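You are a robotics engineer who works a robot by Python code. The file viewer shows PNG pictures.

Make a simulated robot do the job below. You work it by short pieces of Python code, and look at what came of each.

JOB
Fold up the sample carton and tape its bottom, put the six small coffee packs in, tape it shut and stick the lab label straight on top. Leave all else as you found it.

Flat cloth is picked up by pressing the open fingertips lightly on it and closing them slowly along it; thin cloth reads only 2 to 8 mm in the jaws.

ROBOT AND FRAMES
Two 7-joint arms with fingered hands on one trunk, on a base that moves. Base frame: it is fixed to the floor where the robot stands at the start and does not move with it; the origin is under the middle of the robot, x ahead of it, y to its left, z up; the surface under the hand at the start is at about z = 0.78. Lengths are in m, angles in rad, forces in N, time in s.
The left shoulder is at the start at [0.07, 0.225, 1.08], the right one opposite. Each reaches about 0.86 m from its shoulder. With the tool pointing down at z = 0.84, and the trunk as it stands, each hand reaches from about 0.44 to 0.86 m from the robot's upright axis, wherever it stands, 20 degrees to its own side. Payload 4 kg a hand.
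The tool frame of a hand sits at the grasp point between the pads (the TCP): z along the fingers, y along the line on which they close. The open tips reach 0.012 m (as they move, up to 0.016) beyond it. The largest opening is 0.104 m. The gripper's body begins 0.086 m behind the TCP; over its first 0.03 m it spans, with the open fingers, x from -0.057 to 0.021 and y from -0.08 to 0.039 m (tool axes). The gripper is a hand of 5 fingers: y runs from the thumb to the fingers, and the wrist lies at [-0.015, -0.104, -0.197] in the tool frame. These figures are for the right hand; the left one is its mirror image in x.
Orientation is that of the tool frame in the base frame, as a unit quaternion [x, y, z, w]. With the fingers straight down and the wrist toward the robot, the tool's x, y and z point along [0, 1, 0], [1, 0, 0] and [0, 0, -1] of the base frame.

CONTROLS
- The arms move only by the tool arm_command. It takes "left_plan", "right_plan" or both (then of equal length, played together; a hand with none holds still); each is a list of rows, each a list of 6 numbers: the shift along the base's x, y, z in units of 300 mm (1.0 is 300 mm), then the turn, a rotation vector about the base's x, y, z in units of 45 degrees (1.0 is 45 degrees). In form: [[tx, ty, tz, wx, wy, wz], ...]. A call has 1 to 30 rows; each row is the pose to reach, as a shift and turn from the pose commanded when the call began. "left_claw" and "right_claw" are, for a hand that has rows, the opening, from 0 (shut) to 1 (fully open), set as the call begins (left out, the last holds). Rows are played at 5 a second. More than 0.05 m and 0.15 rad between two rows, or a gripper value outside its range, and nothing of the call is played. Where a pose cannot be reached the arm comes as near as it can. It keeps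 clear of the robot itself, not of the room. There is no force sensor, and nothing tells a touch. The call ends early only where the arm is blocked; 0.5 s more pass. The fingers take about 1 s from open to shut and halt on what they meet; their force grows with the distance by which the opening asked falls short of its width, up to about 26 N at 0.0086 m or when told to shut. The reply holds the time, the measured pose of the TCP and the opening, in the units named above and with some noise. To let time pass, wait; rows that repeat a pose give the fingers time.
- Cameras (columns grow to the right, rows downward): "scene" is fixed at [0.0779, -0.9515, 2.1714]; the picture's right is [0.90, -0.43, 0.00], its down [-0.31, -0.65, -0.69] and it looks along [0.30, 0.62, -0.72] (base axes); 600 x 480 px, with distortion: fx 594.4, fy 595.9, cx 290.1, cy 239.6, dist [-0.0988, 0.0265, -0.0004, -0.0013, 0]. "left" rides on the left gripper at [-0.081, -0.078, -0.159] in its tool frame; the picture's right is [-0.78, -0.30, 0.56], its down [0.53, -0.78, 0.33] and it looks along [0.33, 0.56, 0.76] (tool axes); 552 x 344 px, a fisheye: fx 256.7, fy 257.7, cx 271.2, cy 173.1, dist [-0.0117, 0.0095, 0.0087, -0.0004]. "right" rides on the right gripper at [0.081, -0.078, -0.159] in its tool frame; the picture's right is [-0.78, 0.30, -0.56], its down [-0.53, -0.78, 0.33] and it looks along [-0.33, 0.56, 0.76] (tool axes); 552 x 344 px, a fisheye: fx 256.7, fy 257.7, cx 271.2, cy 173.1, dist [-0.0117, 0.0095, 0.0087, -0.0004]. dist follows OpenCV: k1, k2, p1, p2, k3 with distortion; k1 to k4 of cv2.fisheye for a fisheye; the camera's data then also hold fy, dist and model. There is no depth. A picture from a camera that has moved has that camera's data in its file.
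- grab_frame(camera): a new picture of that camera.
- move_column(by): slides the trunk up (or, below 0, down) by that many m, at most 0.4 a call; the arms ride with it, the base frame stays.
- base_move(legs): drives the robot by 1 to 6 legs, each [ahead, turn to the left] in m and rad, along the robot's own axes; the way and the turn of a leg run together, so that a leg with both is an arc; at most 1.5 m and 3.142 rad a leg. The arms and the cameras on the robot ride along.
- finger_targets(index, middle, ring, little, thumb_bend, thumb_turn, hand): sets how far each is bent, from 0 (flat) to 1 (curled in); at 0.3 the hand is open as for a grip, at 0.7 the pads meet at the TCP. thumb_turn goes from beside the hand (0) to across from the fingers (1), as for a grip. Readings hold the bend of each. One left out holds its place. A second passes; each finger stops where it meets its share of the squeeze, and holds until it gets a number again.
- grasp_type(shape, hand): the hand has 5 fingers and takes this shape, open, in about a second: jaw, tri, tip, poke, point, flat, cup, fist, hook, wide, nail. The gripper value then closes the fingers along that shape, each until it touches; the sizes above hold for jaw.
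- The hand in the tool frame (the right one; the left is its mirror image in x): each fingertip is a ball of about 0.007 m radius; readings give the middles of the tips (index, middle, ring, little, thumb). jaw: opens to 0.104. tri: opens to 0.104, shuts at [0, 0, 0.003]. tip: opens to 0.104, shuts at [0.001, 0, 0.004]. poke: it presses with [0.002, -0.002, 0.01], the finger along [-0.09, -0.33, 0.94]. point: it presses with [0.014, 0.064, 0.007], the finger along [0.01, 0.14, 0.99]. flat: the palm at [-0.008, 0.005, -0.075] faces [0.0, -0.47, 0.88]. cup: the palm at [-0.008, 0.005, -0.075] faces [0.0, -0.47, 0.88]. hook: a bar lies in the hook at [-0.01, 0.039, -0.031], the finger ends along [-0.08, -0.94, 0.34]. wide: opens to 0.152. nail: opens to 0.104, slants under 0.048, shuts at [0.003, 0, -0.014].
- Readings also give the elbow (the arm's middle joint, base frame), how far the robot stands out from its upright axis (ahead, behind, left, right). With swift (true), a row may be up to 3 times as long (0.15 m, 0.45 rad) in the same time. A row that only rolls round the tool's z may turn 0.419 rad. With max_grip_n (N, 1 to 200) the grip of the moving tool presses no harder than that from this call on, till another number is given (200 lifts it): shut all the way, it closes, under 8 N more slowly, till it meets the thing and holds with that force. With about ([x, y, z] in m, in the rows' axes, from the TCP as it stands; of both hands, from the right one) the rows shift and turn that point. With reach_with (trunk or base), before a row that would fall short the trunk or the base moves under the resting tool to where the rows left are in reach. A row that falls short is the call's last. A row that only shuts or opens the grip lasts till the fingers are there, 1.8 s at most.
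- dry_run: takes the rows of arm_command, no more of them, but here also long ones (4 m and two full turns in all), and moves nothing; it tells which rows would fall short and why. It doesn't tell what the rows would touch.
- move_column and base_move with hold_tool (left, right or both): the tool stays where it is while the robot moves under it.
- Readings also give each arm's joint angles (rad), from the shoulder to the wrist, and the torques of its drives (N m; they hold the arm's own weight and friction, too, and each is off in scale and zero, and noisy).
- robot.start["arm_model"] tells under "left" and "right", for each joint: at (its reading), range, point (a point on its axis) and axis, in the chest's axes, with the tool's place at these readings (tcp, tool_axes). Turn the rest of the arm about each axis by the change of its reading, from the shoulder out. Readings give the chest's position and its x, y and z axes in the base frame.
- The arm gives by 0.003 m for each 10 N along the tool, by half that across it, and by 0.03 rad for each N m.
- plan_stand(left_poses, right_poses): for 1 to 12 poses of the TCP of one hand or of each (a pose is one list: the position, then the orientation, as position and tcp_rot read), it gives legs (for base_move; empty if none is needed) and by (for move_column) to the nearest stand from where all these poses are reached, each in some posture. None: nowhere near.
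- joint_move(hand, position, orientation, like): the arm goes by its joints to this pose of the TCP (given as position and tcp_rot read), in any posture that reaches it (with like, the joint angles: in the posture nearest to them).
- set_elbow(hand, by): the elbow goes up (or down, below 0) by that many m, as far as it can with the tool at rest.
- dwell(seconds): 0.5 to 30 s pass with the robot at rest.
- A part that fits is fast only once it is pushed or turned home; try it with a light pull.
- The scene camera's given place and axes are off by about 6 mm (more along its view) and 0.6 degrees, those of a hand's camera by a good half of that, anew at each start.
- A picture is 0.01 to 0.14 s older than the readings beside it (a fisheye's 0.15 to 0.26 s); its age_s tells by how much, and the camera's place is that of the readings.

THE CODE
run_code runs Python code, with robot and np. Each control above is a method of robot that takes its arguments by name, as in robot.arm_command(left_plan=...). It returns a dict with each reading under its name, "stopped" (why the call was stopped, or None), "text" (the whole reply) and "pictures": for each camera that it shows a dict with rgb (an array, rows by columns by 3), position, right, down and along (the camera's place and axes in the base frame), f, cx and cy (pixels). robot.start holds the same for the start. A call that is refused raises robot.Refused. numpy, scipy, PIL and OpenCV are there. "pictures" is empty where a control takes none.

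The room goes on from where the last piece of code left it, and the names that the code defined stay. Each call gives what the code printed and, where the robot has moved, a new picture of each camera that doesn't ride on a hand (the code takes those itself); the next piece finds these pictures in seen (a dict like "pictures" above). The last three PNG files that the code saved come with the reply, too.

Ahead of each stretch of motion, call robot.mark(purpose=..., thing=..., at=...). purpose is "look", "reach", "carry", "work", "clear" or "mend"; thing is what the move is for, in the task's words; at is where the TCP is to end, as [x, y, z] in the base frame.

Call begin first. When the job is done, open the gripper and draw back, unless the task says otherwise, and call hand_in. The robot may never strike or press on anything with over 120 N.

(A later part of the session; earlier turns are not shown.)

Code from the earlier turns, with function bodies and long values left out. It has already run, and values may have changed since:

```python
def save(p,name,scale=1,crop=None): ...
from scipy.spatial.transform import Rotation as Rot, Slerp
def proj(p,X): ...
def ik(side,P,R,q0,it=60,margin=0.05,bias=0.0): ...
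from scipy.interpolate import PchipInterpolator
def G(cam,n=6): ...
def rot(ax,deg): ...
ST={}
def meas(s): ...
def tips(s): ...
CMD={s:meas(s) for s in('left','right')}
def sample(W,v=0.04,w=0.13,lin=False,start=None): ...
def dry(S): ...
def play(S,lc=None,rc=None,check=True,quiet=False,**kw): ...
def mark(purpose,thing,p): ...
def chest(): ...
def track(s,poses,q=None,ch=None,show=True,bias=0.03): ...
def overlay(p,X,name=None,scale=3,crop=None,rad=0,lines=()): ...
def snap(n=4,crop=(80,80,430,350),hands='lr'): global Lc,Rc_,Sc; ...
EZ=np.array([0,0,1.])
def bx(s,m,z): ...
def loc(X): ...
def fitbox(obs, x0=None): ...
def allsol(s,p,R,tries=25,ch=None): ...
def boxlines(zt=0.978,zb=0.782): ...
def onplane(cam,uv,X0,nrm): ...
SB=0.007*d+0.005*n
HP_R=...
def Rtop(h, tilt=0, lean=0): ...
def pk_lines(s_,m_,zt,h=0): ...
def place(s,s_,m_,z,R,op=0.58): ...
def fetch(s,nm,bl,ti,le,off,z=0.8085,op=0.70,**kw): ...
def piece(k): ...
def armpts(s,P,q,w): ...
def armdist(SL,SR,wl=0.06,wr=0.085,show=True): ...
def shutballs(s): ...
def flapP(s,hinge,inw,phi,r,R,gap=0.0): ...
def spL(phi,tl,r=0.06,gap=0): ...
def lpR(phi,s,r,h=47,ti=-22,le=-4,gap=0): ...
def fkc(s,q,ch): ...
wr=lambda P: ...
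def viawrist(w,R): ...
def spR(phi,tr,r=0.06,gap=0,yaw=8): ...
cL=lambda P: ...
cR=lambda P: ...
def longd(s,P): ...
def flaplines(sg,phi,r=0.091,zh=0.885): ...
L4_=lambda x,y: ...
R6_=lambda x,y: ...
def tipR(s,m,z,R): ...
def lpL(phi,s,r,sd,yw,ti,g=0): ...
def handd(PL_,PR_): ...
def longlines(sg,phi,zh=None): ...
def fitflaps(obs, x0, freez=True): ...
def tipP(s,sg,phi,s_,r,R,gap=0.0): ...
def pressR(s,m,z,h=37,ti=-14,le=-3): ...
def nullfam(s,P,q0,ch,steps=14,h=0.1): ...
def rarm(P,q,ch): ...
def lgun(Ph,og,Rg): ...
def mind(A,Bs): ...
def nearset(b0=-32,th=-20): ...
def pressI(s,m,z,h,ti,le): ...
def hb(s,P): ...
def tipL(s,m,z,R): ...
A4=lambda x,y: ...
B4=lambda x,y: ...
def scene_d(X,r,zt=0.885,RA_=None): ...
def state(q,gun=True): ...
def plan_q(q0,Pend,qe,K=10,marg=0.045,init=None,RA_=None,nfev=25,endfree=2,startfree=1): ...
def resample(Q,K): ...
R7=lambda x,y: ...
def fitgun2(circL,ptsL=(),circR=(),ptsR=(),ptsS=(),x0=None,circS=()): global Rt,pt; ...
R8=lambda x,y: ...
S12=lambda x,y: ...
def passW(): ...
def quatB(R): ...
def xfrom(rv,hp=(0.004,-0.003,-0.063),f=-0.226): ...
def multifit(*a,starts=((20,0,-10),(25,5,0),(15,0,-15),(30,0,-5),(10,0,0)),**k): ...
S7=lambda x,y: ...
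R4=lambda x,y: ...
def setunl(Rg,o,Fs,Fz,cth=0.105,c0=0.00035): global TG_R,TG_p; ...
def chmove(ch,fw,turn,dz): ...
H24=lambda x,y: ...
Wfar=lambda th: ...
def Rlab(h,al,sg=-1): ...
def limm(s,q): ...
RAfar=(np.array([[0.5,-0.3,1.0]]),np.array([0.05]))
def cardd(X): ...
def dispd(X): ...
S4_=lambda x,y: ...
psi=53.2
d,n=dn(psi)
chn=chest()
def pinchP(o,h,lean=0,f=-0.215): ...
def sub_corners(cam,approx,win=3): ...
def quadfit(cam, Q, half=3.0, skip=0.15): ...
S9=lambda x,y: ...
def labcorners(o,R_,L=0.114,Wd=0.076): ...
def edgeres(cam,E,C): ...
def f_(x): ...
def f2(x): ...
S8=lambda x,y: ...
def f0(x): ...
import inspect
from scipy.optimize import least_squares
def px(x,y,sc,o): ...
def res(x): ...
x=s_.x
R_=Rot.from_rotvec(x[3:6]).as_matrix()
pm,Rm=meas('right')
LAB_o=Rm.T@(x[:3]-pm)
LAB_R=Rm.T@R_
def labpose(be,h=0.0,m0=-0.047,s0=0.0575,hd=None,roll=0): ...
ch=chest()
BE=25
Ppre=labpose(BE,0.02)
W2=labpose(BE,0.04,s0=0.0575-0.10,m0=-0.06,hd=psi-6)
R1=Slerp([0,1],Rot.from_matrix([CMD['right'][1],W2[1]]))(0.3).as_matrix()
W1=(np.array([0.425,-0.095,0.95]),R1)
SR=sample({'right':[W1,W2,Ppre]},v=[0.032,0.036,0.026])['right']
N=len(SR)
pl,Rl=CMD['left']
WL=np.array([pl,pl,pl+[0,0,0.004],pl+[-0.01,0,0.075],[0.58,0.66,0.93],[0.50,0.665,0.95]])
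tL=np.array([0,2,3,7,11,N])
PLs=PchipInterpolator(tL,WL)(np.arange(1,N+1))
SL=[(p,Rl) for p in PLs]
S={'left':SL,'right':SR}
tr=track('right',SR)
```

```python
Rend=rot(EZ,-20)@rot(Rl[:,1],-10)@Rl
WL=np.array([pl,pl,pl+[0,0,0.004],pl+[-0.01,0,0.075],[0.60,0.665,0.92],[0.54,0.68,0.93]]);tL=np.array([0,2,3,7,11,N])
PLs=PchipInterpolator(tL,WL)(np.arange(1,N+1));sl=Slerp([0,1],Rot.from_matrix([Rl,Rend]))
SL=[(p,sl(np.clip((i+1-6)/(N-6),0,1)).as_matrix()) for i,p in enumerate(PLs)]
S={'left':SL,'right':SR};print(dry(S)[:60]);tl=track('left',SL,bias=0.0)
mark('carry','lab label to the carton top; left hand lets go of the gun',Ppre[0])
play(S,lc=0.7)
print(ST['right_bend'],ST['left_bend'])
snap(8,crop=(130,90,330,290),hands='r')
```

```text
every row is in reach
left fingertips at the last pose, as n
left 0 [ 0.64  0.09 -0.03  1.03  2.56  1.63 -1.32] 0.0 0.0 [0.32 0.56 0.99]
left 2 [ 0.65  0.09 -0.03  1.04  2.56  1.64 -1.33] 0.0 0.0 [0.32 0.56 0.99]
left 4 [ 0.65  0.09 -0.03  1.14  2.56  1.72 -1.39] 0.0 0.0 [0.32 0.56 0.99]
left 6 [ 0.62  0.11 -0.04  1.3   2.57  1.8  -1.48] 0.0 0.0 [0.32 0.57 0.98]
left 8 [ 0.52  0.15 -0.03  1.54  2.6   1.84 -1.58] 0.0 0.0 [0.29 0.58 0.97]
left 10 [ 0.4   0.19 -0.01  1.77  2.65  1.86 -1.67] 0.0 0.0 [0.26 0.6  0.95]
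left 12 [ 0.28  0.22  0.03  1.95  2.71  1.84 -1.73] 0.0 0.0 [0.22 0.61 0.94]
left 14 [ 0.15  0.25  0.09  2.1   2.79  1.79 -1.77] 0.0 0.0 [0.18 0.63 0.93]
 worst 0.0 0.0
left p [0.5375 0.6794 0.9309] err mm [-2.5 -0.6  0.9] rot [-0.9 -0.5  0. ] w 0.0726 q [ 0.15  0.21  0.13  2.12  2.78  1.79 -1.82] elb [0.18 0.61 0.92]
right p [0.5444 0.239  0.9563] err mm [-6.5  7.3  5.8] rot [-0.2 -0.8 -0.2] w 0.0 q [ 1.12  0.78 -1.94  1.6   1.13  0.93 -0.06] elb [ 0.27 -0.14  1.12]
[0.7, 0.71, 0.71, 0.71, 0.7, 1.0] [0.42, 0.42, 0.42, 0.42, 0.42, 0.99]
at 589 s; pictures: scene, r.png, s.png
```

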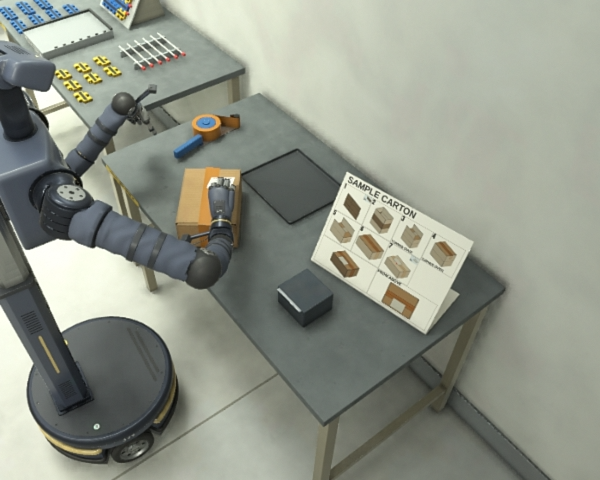

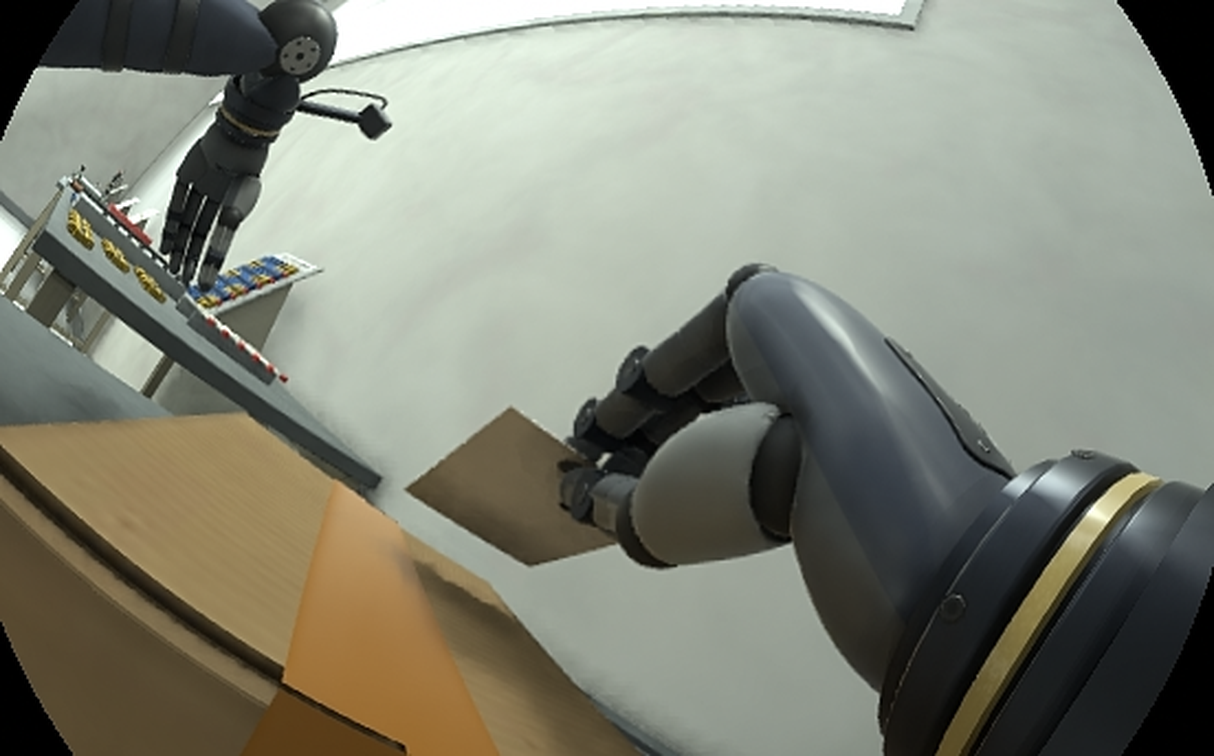

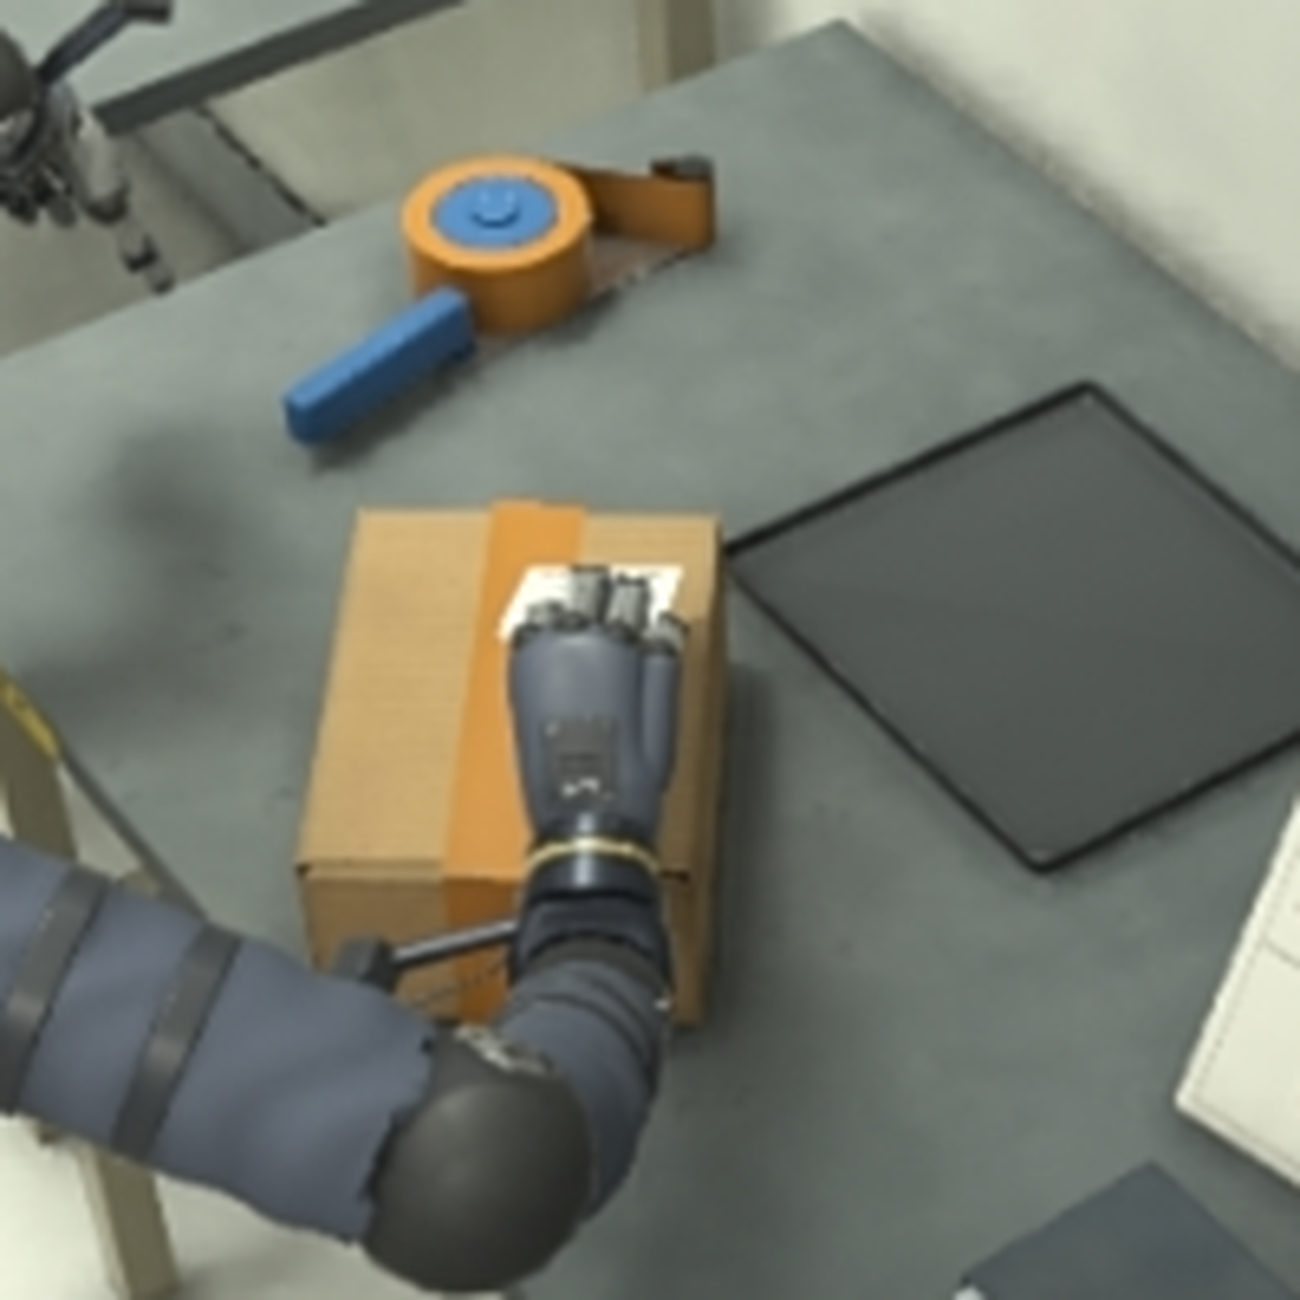

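```python
Sc=G('scene',12);Rc_=G('right',12)
Sb=dict(Sc);Sb['position']=Sc['position']-SB
pm,Rm=meas('right')
C=labcorners(pm+Rm@LAB_o,Rm@LAB_R,0.115,0.077);print(loc(C))
LL=[(C[i],C[(i+1)%4]) for i in range(4)]
cs=[(0.128,0.093),(0.128,-0.093),(-0.128,-0.093),(-0.128,0.093)]
BL=[(bx(*cs[i],0.885),bx(*cs[(i+1)%4],0.885)) for i in range(4)]+[(bx(-0.128,0,0.885),bx(0.128,0,0.885))]
overlay(Rc_,[],'r.png',4.2,(0,160,320,344),lines=LL+BL)
overlay(Sb,[],'s.png',14,(168,160,252,232),lines=LL+BL)
save(Sc,'s2.png',14,(168,160,252,232))
```

```text
[[-0.0447  0.0011  0.9589]
 [ 0.0599  0.0001  0.911 ]
 [ 0.0595 -0.0769  0.912 ]
 [-0.045  -0.0759  0.9599]]
at 589 s; pictures: r.png, s.png, s2.png
```

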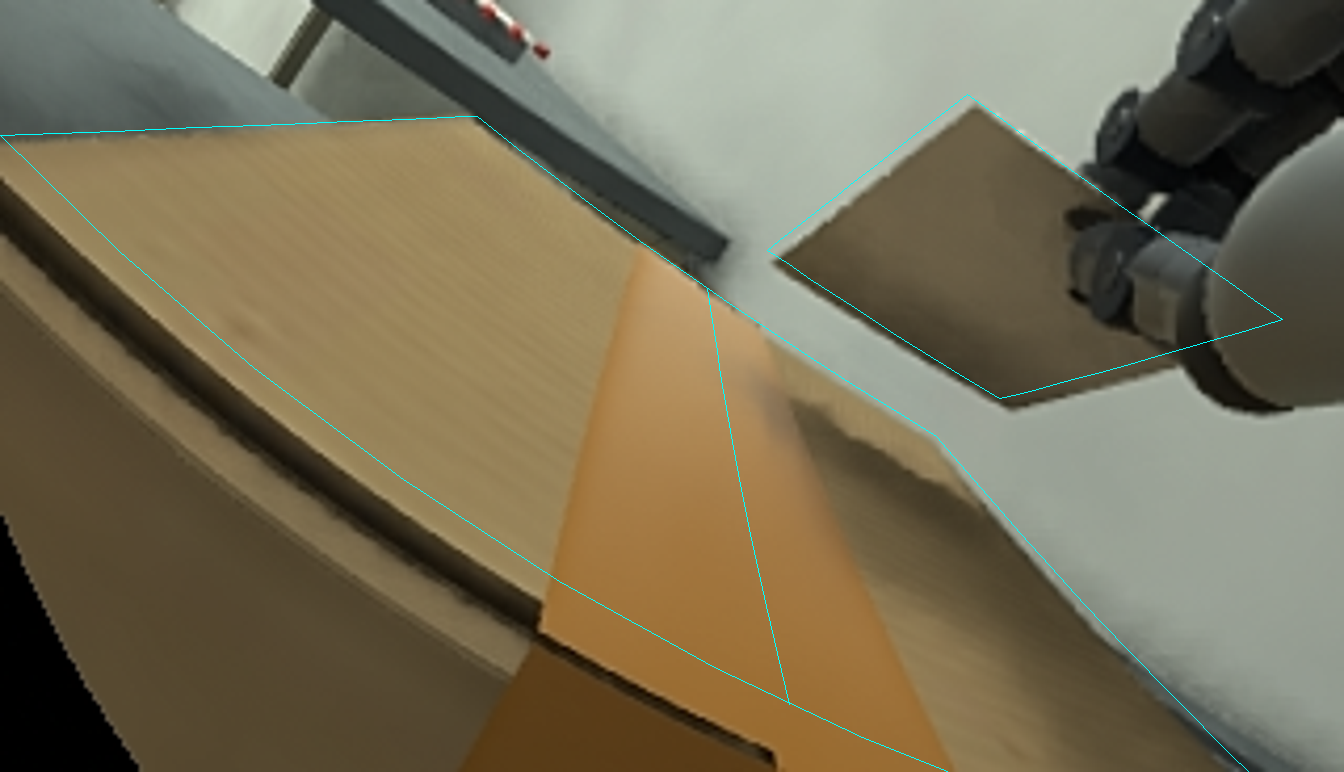

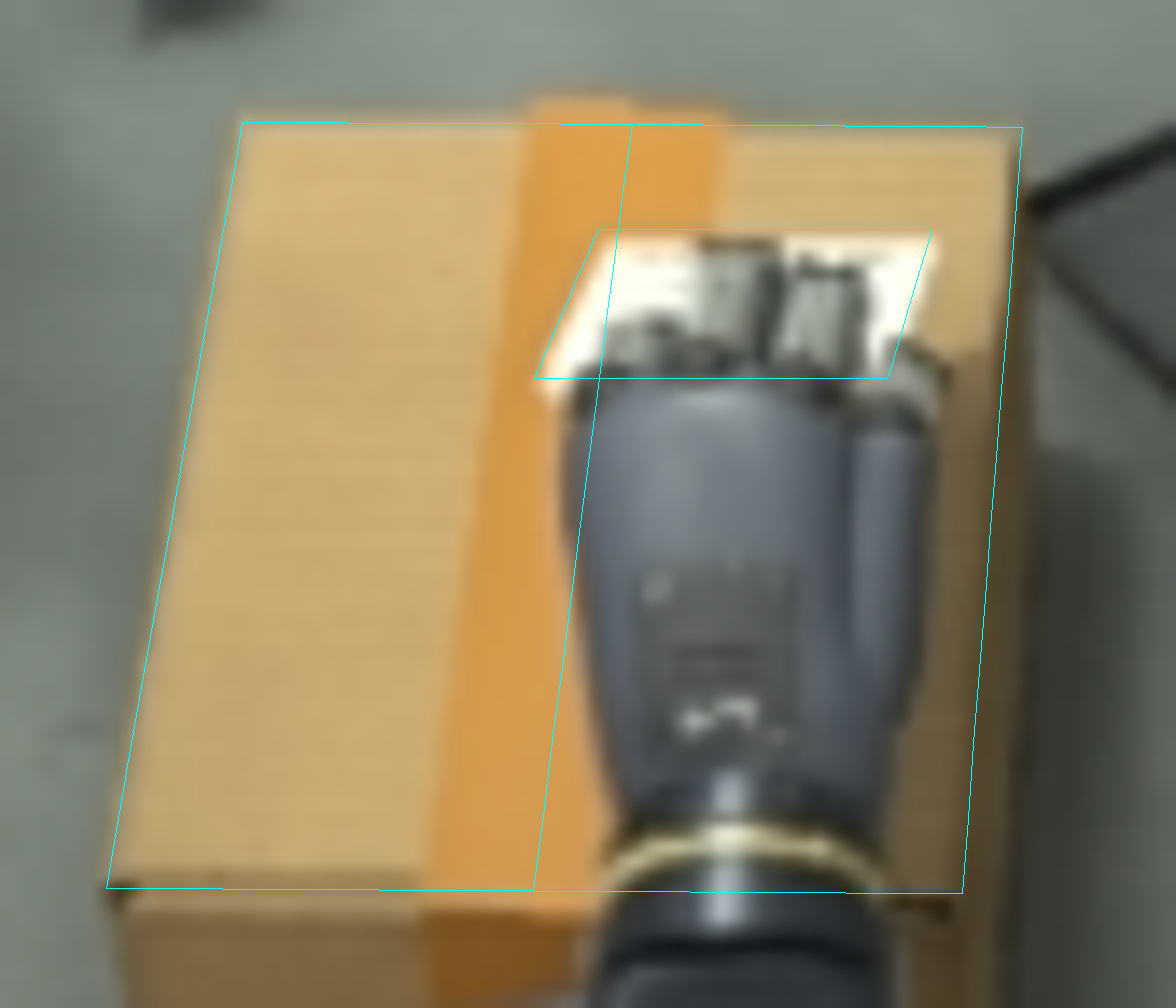

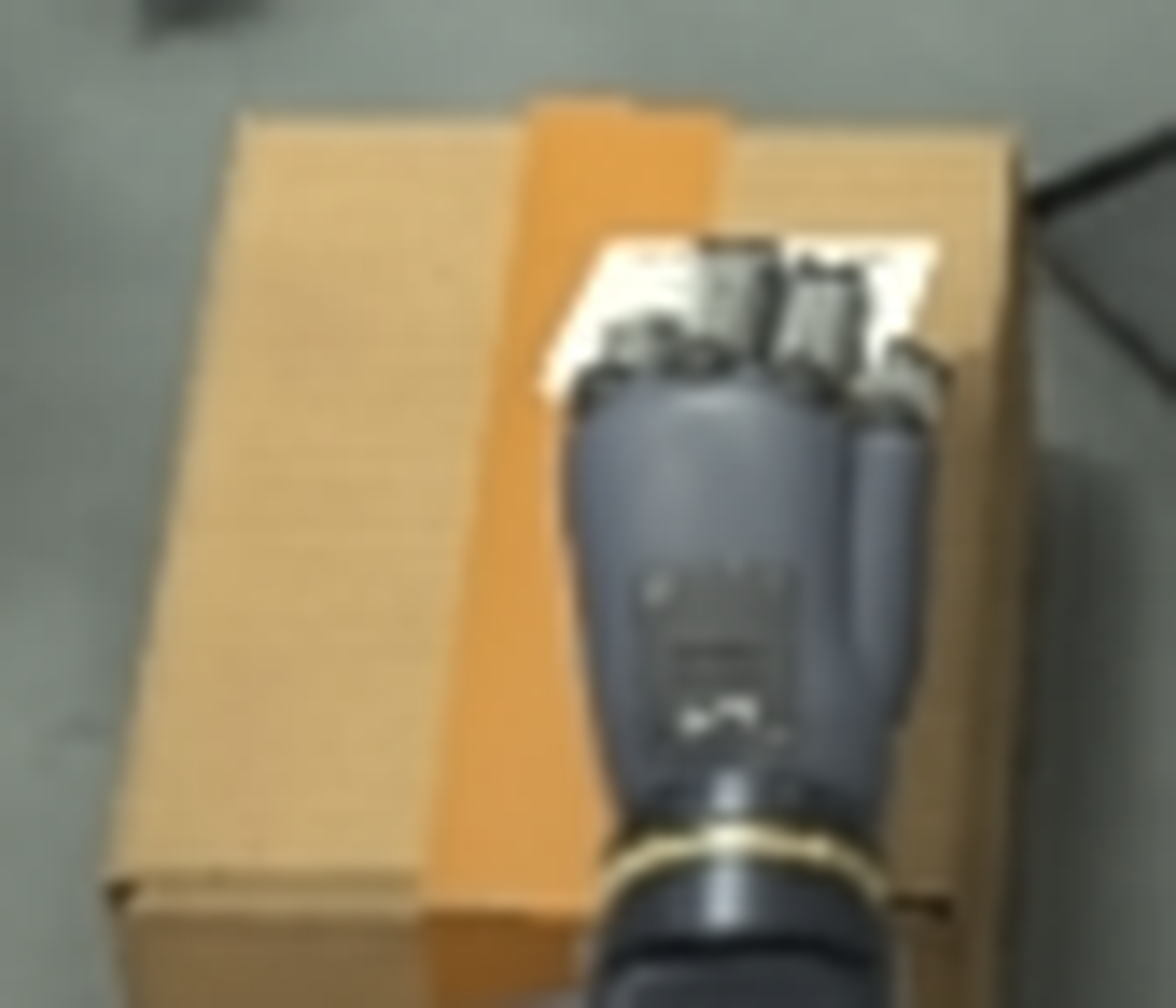

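```python
save(Rc_,'r.png',8,(170,170,310,275))
save(Rc_,'r2.png',4.2,(0,160,320,344))
from scipy.ndimage import map_coordinates
def edgepts(cam,A,B_,half=3.0,nn=14,f0=0.08,f1=0.92,ch_=None):
    g=np.asarray(cam['rgb']).astype(float);out=[]
    for f in np.linspace(f0,f1,nn):
        X=A+(B_-A)*f;p=proj(cam,X)[0];t=proj(cam,X+(B_-A)*0.01)[0]-p;t/=np.linalg.norm(t);nr=np.array([t[1],-t[0]])
        s_=np.linspace(-half,half,61);Q=p+s_[:,None]*nr
        v=np.array([map_coordinates(g[:,:,k],[Q[:,1],Q[:,0]],order=1) for k in range(3)])
        dv=np.linalg.norm(np.gradient(v,axis=1),axis=0) if ch_ is None else np.abs(np.gradient(ch_@v))
        w=np.maximum(dv-0.5*dv.max(),0);out.append(p+nr*(w@s_)/w.sum())
    return np.array(out)
K=[bx(*c,0.885) for c in cs]
Kr=[edgepts(Rc_,K[0],K[1],4,f0=0.03,f1=0.3),edgepts(Rc_,K[0],K[1],4,f0=0.7,f1=0.95),edgepts(Rc_,K[1],K[2],4,f0=0.1,f1=0.6),edgepts(Rc_,K[3],K[0],4,f0=0.15,f1=0.9)]
for e in Kr: print(loc([onplane(Rc_,p,K[0],EZ) for p in e[::3]])[:,:2].tolist())
Ks=[edgepts(Sb,K[0],K[1],2.5,f0=0.05,f1=0.3),edgepts(Sb,K[0],K[1],2.5,f0=0.7,f1=0.95),edgepts(Sb,K[1],K[2],1.5,f0=0.03,f1=0.25),edgepts(Sb,K[3],K[0],2.5,f0=0.1,f1=0.9)]
for e in Ks: print(loc([onplane(Sb,p,K[0],EZ) for p in e[::3]])[:,:2].tolist())
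Er=[edgepts(Rc_,C[0],C[1],5),edgepts(Rc_,C[1],C[2],5),edgepts(Rc_,C[2],C[3],5,f0=0.05,f1=0.55),edgepts(Rc_,C[3],C[0],5,f0=0.75,f1=0.95)]
Es=[edgepts(Sb,C[0],C[1],2.2,f0=0.1,f1=0.85),np.r_[edgepts(Sb,C[1],C[2],2.0,6,0.08,0.24),edgepts(Sb,C[1],C[2],2.0,6,0.82,0.93)],edgepts(Sb,C[2],C[3],2.0,8,0.15,0.55),None]
def fitlab(obs,x0):
    def res(x):
        C_=labcorners(x[:3],Rot.from_euler('ZYX',x[3:6],degrees=True).as_matrix(),0.115,0.077)
        return np.concatenate([np.array(edgeres(c,E,C_))*w for c,E,w in obs])*1000
    o=least_squares(res,x0);print('centre',loc(o.x[:3]),'hd-psi',(o.x[3]-psi).round(2),'pitch',o.x[4].round(2),'roll',o.x[5].round(2),'rms',np.sqrt(np.mean(o.fun**2)).round(2));return o.x
x0=np.r_[C.mean(0),psi,25,0]
xa=fitlab([(Rc_,Er,1)],x0);xb=fitlab([(Rc_,Er,1),(Sb,Es,0.5)],x0)
print(loc(labcorners(xb[:3],Rot.from_euler('ZYX',xb[3:6],degrees=True).as_matrix(),0.115,0.077)))
```

```text
[[0.1145, 0.0857], [0.1245, 0.0755], [0.1291, 0.0643], [0.115, 0.0522], [0.1144, 0.0411]]
[[0.1106, -0.0335], [0.1115, -0.0439], [0.1115, -0.0541], [0.1111, -0.0643], [0.1092, -0.0739]]
[[0.0882, -0.0867], [0.0575, -0.0855], [0.0296, -0.0856], [0.0023, -0.0861], [-0.0261, -0.0859]]
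[[-0.0917, 0.0916], [-0.0463, 0.0925], [-0.0016, 0.0928], [0.0446, 0.0934], [0.0972, 0.0957]]
[[0.1285, 0.0838], [0.1287, 0.073], [0.1286, 0.0623], [0.1288, 0.0516], [0.129, 0.0409]]
[[0.1266, -0.0373], [0.1264, -0.048], [0.1261, -0.0588], [0.1262, -0.0695], [0.1261, -0.0802]]
[[0.1206, -0.09], [0.1076, -0.0906], [0.0945, -0.0913], [0.0814, -0.092], [0.0684, -0.0923]]
[[-0.1023, 0.0936], [-0.055, 0.0936], [-0.0078, 0.0934], [0.0394, 0.0931], [0.0868, 0.0938]]
centre [ 0.0008 -0.0393  0.934 ] hd-psi -1.1 pitch 24.82 roll -1.44 rms 0.19
centre [ 0.0063 -0.0404  0.934 ] hd-psi -0.97 pitch 25.26 roll -0.25 rms 0.43
[[-0.0452 -0.001   0.9584]
 [ 0.0588 -0.0028  0.9093]
 [ 0.0577 -0.0797  0.9096]
 [-0.0463 -0.078   0.9587]]
at 589 s; pictures: r.png, r2.png
```

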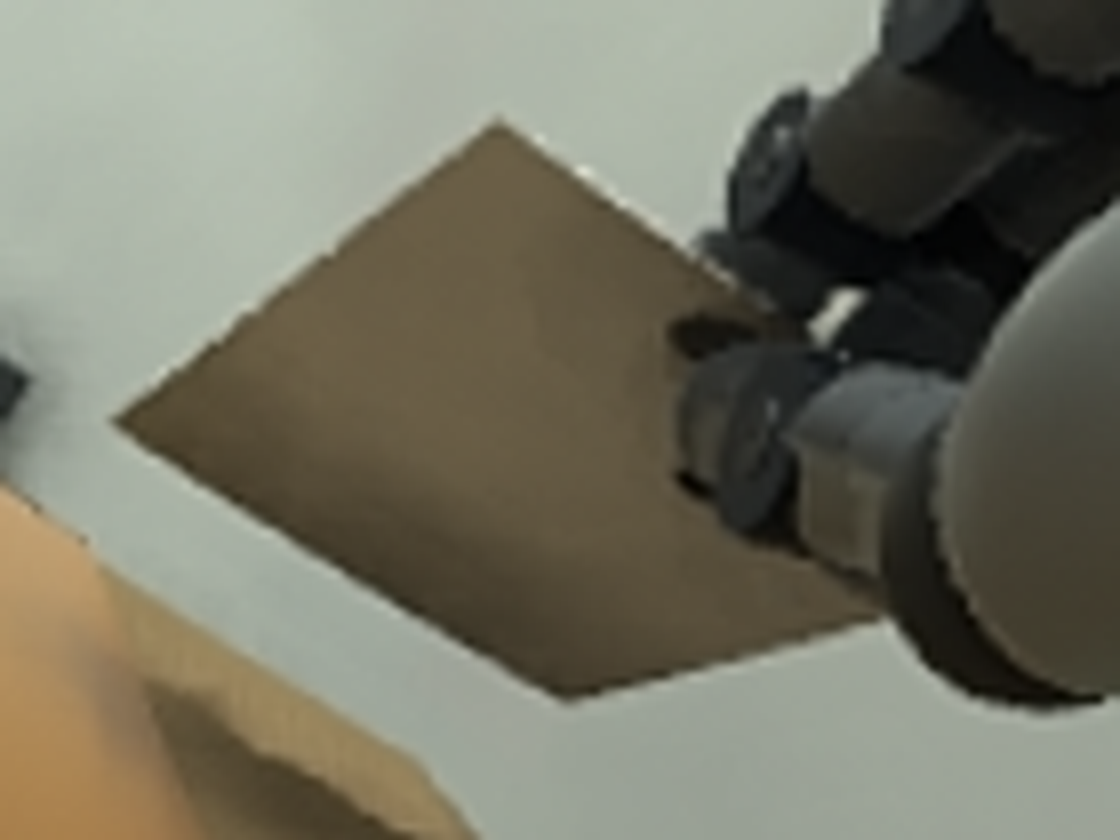

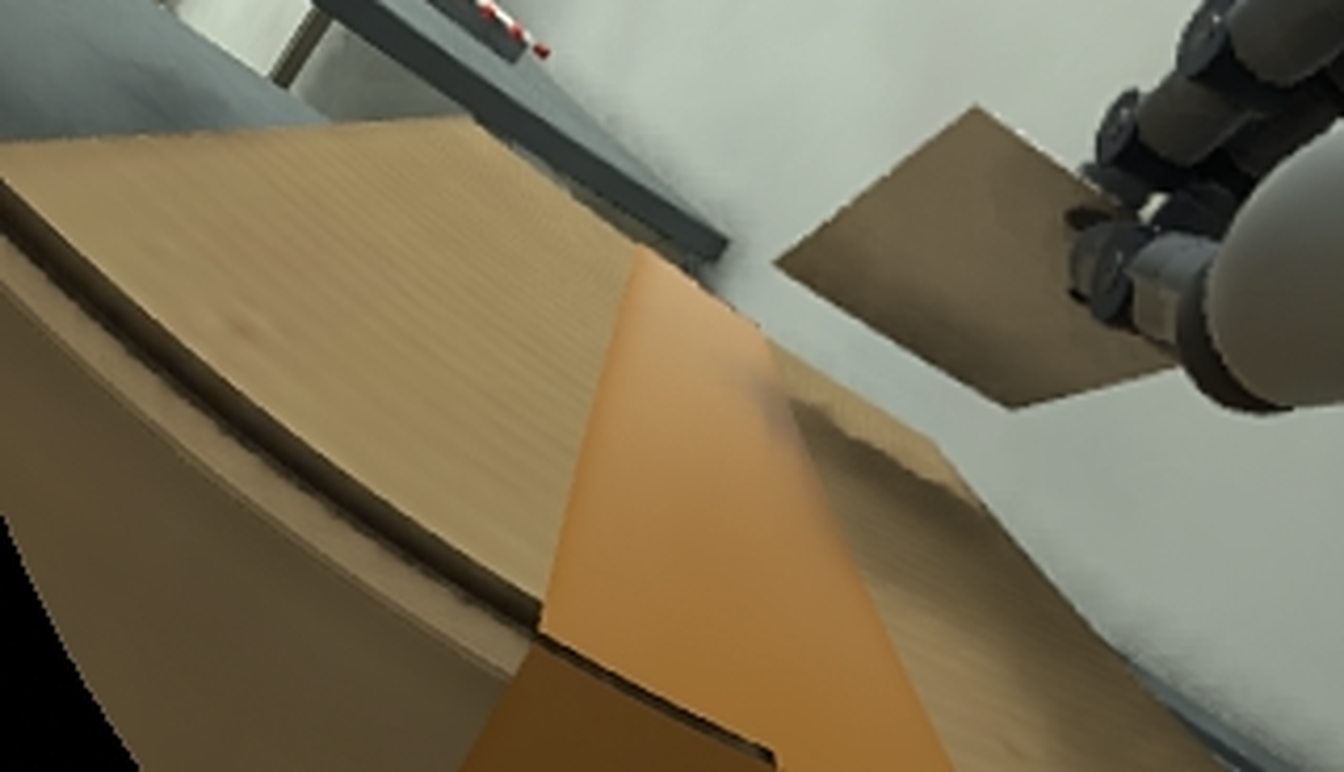

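```python
Rcur=Rot.from_euler('ZYX',xb[3:6],degrees=True).as_matrix();ocur=xb[:3]
Rdes=Rot.from_euler('ZYX',[psi,24.5,0],degrees=True).as_matrix();odes=bx(0.0575,-0.046,0.884)-Rdes@[0.0575,0,0]
dR=Rdes@Rcur.T
eR=pm-CMD['right'][0]
pnew=odes+dR@(pm-ocur);Pdown=(pnew-eR,dR@CMD['right'][1])
print(loc(pnew),(pnew-pm).round(4),np.degrees(Rot.from_matrix(dR).as_rotvec()).round(2))
mark('carry','lab label onto the carton top',pnew)
S={'right':[(Pdown[0]+[0,0,0.014],Pdown[1]),(Pdown[0]+[0,0,0.005],Pdown[1]),Pdown]}
play(S)
Sc=G('scene',12);Rc_=G('right',12)
Sb=dict(Sc);Sb['position']=Sc['position']-SB
C=labcorners(odes,Rdes,0.115,0.077);LL=[(C[i],C[(i+1)%4]) for i in range(4)]
overlay(Rc_,[],'r.png',4.2,(0,160,320,344),lines=LL+BL)
overlay(Sb,[],'s.png',14,(168,160,252,232),lines=LL+BL)
Er=[edgepts(Rc_,C[0],C[1],4),edgepts(Rc_,C[1],C[2],4),edgepts(Rc_,C[2],C[3],4,f0=0.15,f1=0.55),edgepts(Rc_,C[3],C[0],4,f0=0.75,f1=0.95)]
Es=[edgepts(Sb,C[0],C[1],2.2,f0=0.1,f1=0.85),np.r_[edgepts(Sb,C[1],C[2],2.0,6,0.08,0.24),edgepts(Sb,C[1],C[2],2.0,6,0.82,0.93)],edgepts(Sb,C[2],C[3],2.0,8,0.15,0.55),None]
xc=fitlab([(Rc_,Er,1),(Sb,Es,0.5)],np.r_[odes,psi,24.5,0])
print(loc(labcorners(xc[:3],Rot.from_euler('ZYX',xc[3:6],degrees=True).as_matrix(),0.115,0.077)))
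```

```text
[-0.0433 -0.0432  0.9295] [ 0.0043 -0.005  -0.0268] [ 0.74 -0.28  0.87]
right p [0.5506 0.2326 0.9302] err mm [-4.6  5.9  6.5] rot [-0.  -0.5 -0.2] w 0.0 q [ 1.09  0.72 -1.98  1.48  1.09  1.02  0.  ] elb [ 0.28 -0.12  1.11]
centre [ 0.0031 -0.0457  0.9097] hd-psi 0.3 pitch 24.86 roll -0.21 rms 0.33
[[-0.0493 -0.0074  0.9338]
 [ 0.055  -0.0069  0.8854]
 [ 0.0555 -0.0839  0.8857]
 [-0.0488 -0.0844  0.934 ]]
at 590 s; pictures: scene, r.png, s.png
```

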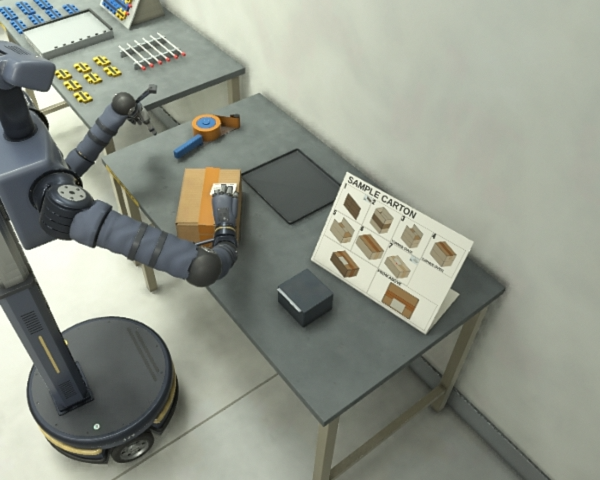

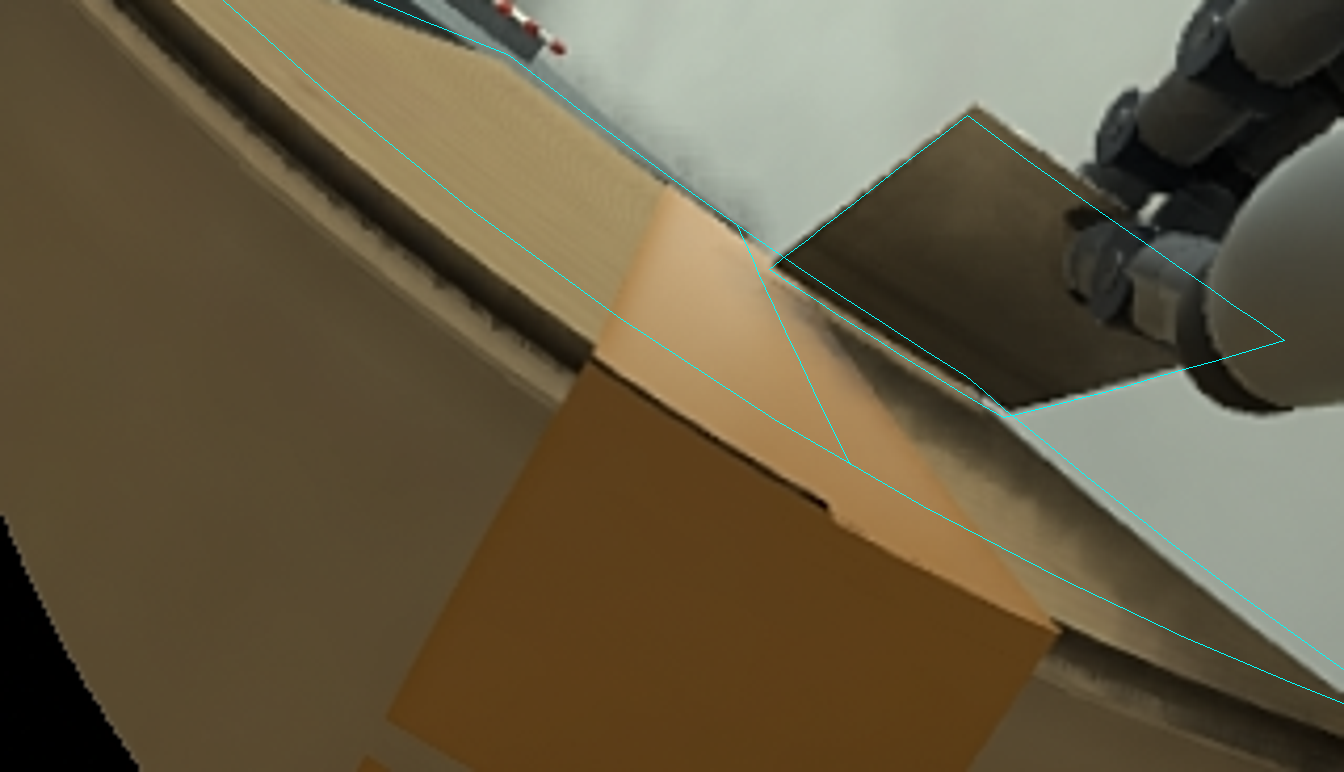

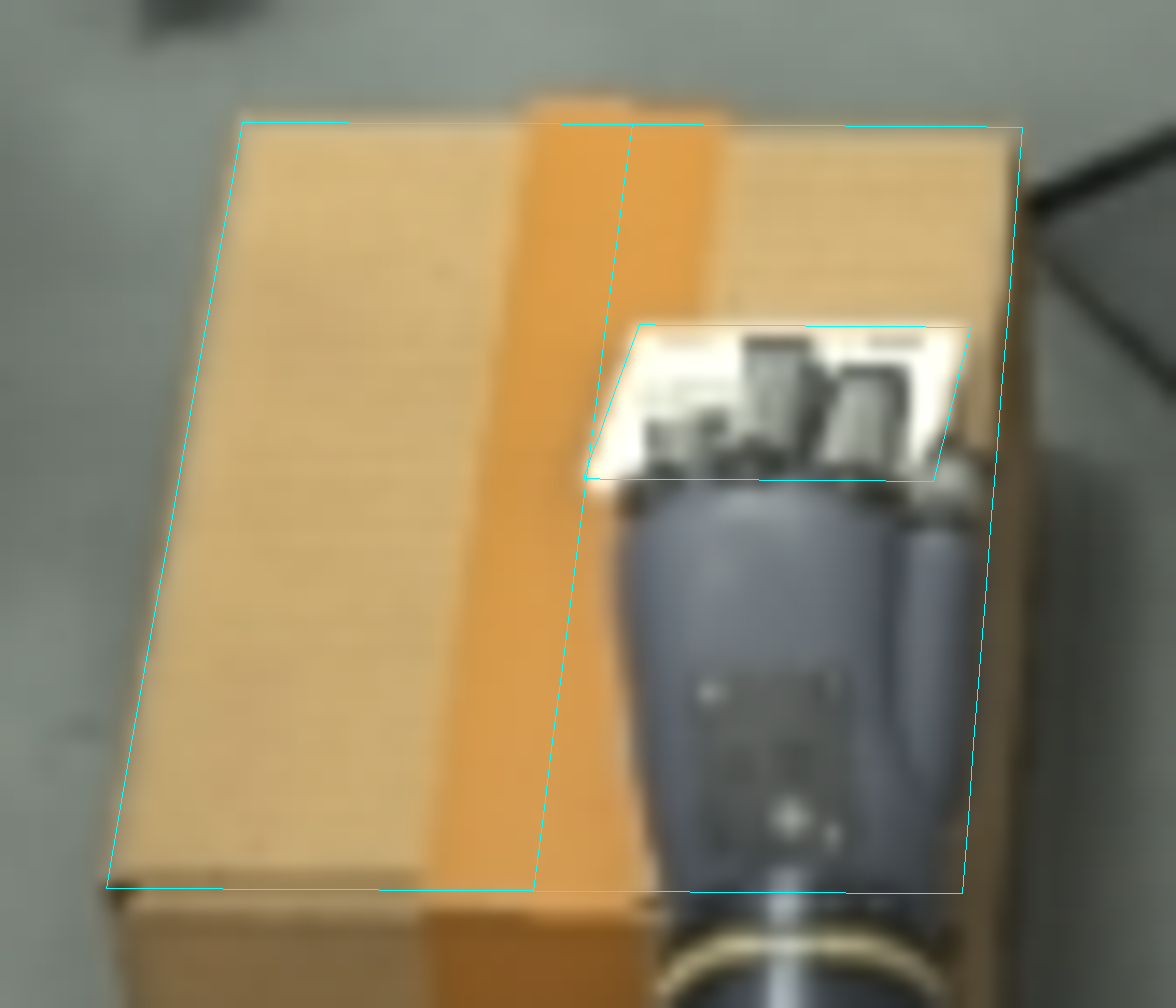

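```python
p0,R0=CMD['right']
p1=p0+[0,0,-0.003]
mark('clear','lab label',p1-0.03*d+eR)
play({'right':[(p1,R0)]},quiet=True)
play({'right':[(p1,R0),(p1,R0),(p1,R0),(p1-0.005*d,R0),(p1-0.016*d,R0),(p1-0.03*d+[0,0,0.002],R0)]},rc=0.47)
print(loc(tips('right')))
Sc=G('scene',12);Rc_=G('right',12)
Sb=dict(Sc);Sb['position']=Sc['position']-SB
C=labcorners(bx(0,-0.046,0.884),rot(EZ,psi),0.115,0.077);LL=[(C[i],C[(i+1)%4]) for i in range(4)]
save(Rc_,'r.png',4.2,(0,160,320,344))
overlay(Sb,[],'s.png',14,(168,160,252,232),lines=LL+BL)
```

```text
right p [0.5317 0.2089 0.9278] err mm [-5.5  6.2  5.1] rot [-0.1 -0.5 -0.1] w 0.0468 q [ 1.08  0.8  -1.99  1.53  1.05  1.04  0.01] elb [ 0.26 -0.14  1.12]
[[-0.059  -0.0366  0.9552]
 [-0.0587 -0.0539  0.9581]
 [-0.0614 -0.0701  0.9594]
 [-0.0725 -0.0849  0.9672]
 [-0.0814 -0.0475  0.8965]]
at 594 s; pictures: scene, r.png, s.png
```

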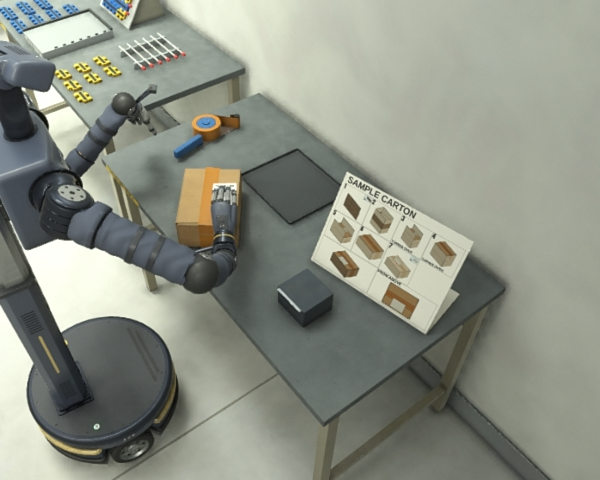

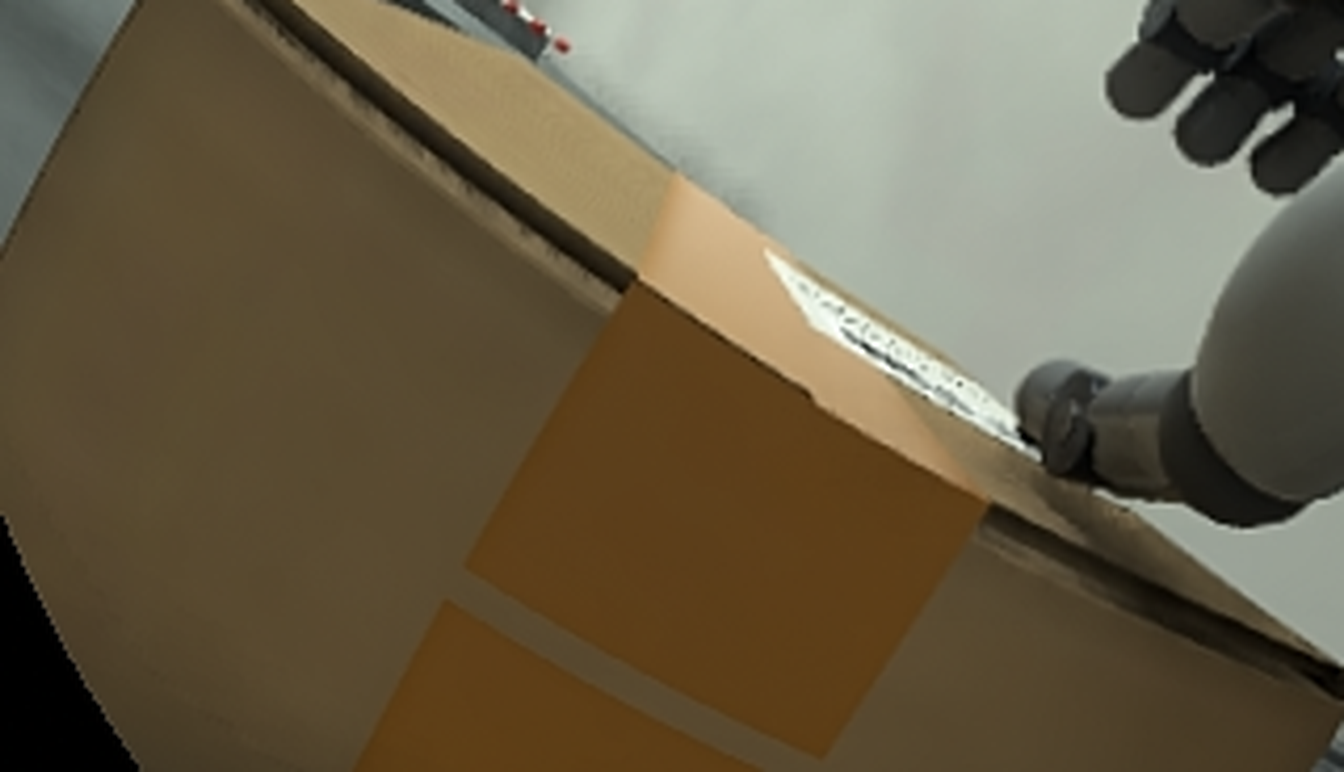

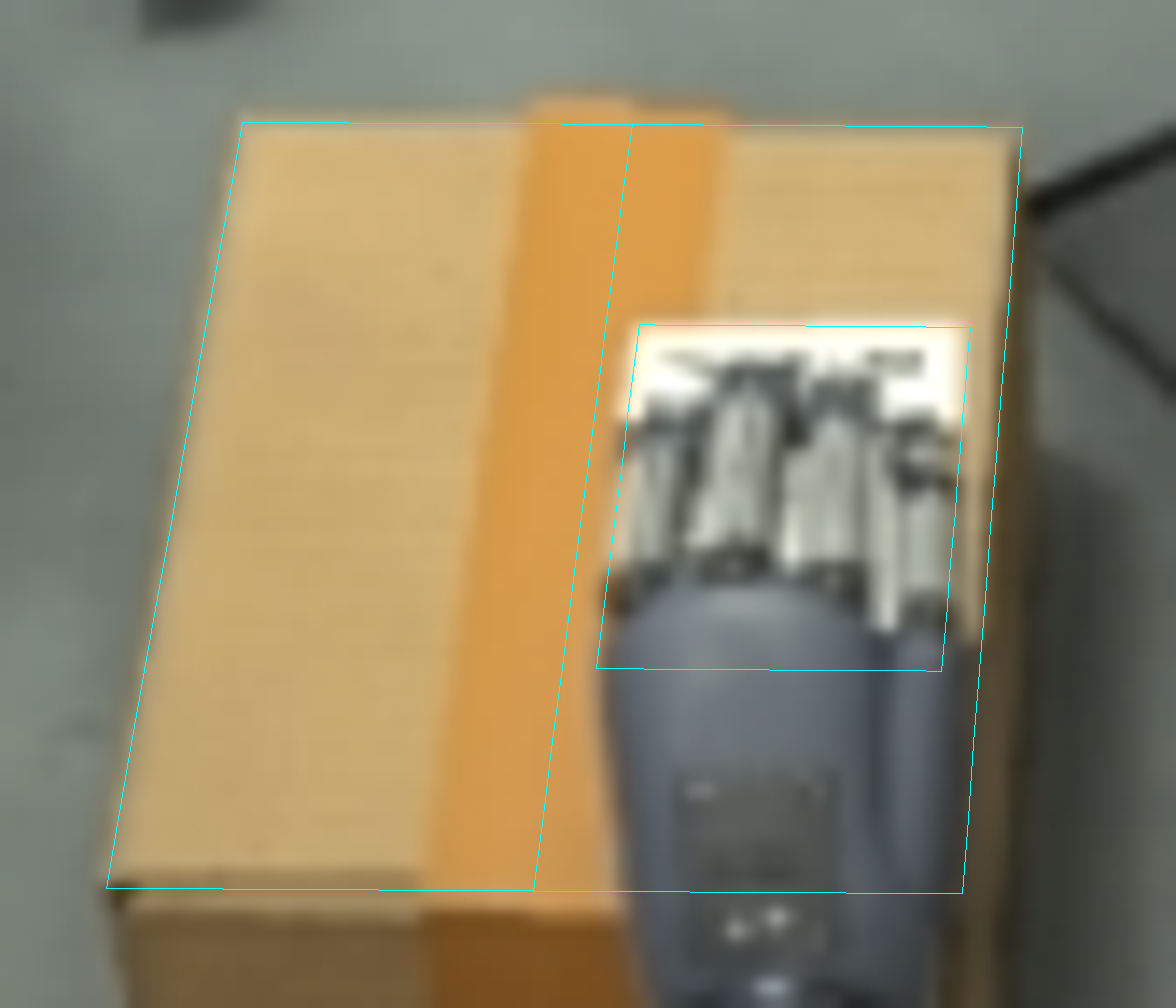

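```python
TP=np.array(ST['right_fingertips']);print(TP)
for ti in (-6,-3,0,3):
    for le in (-8,-5,-3,0,3,5):
        R=Rtop(psi,ti,le);b=TP@R.T;print(ti,le,((b[:,2]-b[:,2].min())*1000).round(1))
```

```text
[[ 0.0058  0.0312  0.0044]
 [-0.0117  0.0328  0.0036]
 [-0.0278  0.0319  0.0005]
 [-0.0428  0.0344 -0.0126]
 [-0.0005 -0.0322  0.0032]]
-6 -8 [ 6.3  4.8  5.5 16.6  0. ]
-6 -5 [ 6.   5.4  7.  18.9  0. ]
-6 -3 [ 5.8  5.8  7.9 20.4  0. ]
-6 0 [ 5.4  6.4  9.4 22.7  0. ]
-6 3 [ 5.1  7.  10.8 24.9  0. ]
-6 5 [ 4.9  7.3 11.7 26.3  0. ]
-3 -8 [ 3.   1.4  2.2 13.2  0. ]
-3 -5 [ 2.7  2.   3.6 15.5  0. ]
-3 -3 [ 2.4  2.4  4.6 17.   0. ]
-3 0 [ 2.1  3.   6.1 19.3  0. ]
-3 3 [ 1.8  3.6  7.5 21.5  0. ]
-3 5 [ 1.6  4.   8.4 22.9  0. ]
0 -8 [ 1.6  0.   0.8 11.7  2. ]
0 -5 [ 0.7  0.   1.7 13.4  1.4]
0 -3 [ 0.1  0.   2.3 14.6  1. ]
0 0 [ 0.   0.8  3.9 17.   1.2]
0 3 [ 0.   1.7  5.7 19.5  1.5]
0 5 [ 0.   2.3  6.8 21.2  1.7]
3 -8 [ 1.7  0.   0.9 11.6  5.3]
3 -5 [ 0.8  0.   1.7 13.3  4.8]
3 -3 [ 0.2  0.   2.3 14.4  4.4]
3 0 [ 0.   0.7  3.9 16.8  4.5]
3 3 [ 0.   1.6  5.6 19.3  4.8]
3 5 [ 0.   2.2  6.8 21.   5. ]
at 594 s; pictures: none, as the robot has not moved
```

```python
eR=np.array([-0.0055,0.0063,0.0057])
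def dab(s,h,hd=0,m=-0.046):
    R=Rtop(psi+hd,-1,-5);b=TP@R.T;mid=(b[1]+(b[4]+b[1])/2)/2;p=bx(s,m,0)-np.r_[((b[1]*0.75+b[4]*0.25)@n)*n[:2]+(((b[1]+b[4])/2)@d)*d[:2],0];p[2]=0.8835+h+0.007-b[:,2].min();return p,R
for hd in (0,15,30):
    Ph=dab(0,0.012,hd);pc,Rc=CMD['right']
    Rm_=Slerp([0,1],Rot.from_matrix([Rc,Ph[1]]))(0.5).as_matrix()
    S=sample({'right':[((pc+Ph[0]-eR)/2+[0,0,0.012],Rm_),(Ph[0]-eR,Ph[1])]},v=0.03,w=0.14)
    print(hd,len(S['right']),dry(S)[:300]);tr=track('right',S['right'],bias=0.0,show=False);print(tr[-1][0].round(2),tr[-1][3].round(2),max(t[1] for t in tr))
    print([round(((P[0]+eR+TP@P[1].T)[:,2].min()-0.007-0.8835)*1000) for P in S['right']]);print(loc(Ph[0]+TP@Ph[1].T))
```

```text
0 9 every row is in reach
right fingertips at the last pose, as now bent (base frame): [[0.511, 0.41, 0.904], [0.527, 0.404, 0.902], [0.542, 0.397, 0.905], [0.557, 0.392, 0.917], [0.49, 0.351, 0.903]]
[ 1.64  0.43 -2.13  1.52  1.8  -0.38 -0.04] [ 0.37 -0.05  1.25] 5.6812589382470946e-05
[9, 11, 13, 16, 19, 20, 18, 16, 12]
[[ 0.0309 -0.0313  0.9032]
 [ 0.0325 -0.0488  0.9025]
 [ 0.0315 -0.0651  0.9042]
 [ 0.0338 -0.0812  0.916 ]
 [-0.0325 -0.0376  0.9027]]
15 9 every row is in reach
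right fingertips at the last pose, as now bent (base frame): [[0.506, 0.408, 0.904], [0.524, 0.406, 0.902], [0.54, 0.403, 0.905], [0.556, 0.402, 0.917], [0.501, 0.345, 0.903]]
[ 1.82  0.23 -2.5   1.38 -0.02  0.41  1.85] [0.38 0.01 1.3 ] 6.434947817754675e-07
[9, 11, 13, 16, 19, 20, 18, 16, 12]
[[ 0.0268 -0.028   0.9032]
 [ 0.0328 -0.0445  0.9025]
 [ 0.0361 -0.0605  0.9042]
 [ 0.0425 -0.0755  0.916 ]
 [-0.0328 -0.0505  0.9027]]
30 10 every row is in reach
right fingertips at the last pose, as now bent (base frame): [[0.502, 0.403, 0.904], [0.519, 0.406, 0.902], [0.536, 0.407, 0.905], [0.551, 0.41, 0.917], [0.513, 0.341, 0.903]]
[ 1.77  0.18 -2.51  1.2   0.02  0.69  1.61] [0.39 0.02 1.29] 5.0198369924467765e-08
[8, 10, 13, 15, 18, 20, 20, 18, 15, 12]
[[ 0.0208 -0.0259  0.9032]
 [ 0.0309 -0.0403  0.9025]
 [ 0.0383 -0.0549  0.9042]
 [ 0.0483 -0.0677  0.916 ]
 [-0.0309 -0.0631  0.9027]]
at 594 s; pictures: scene
```

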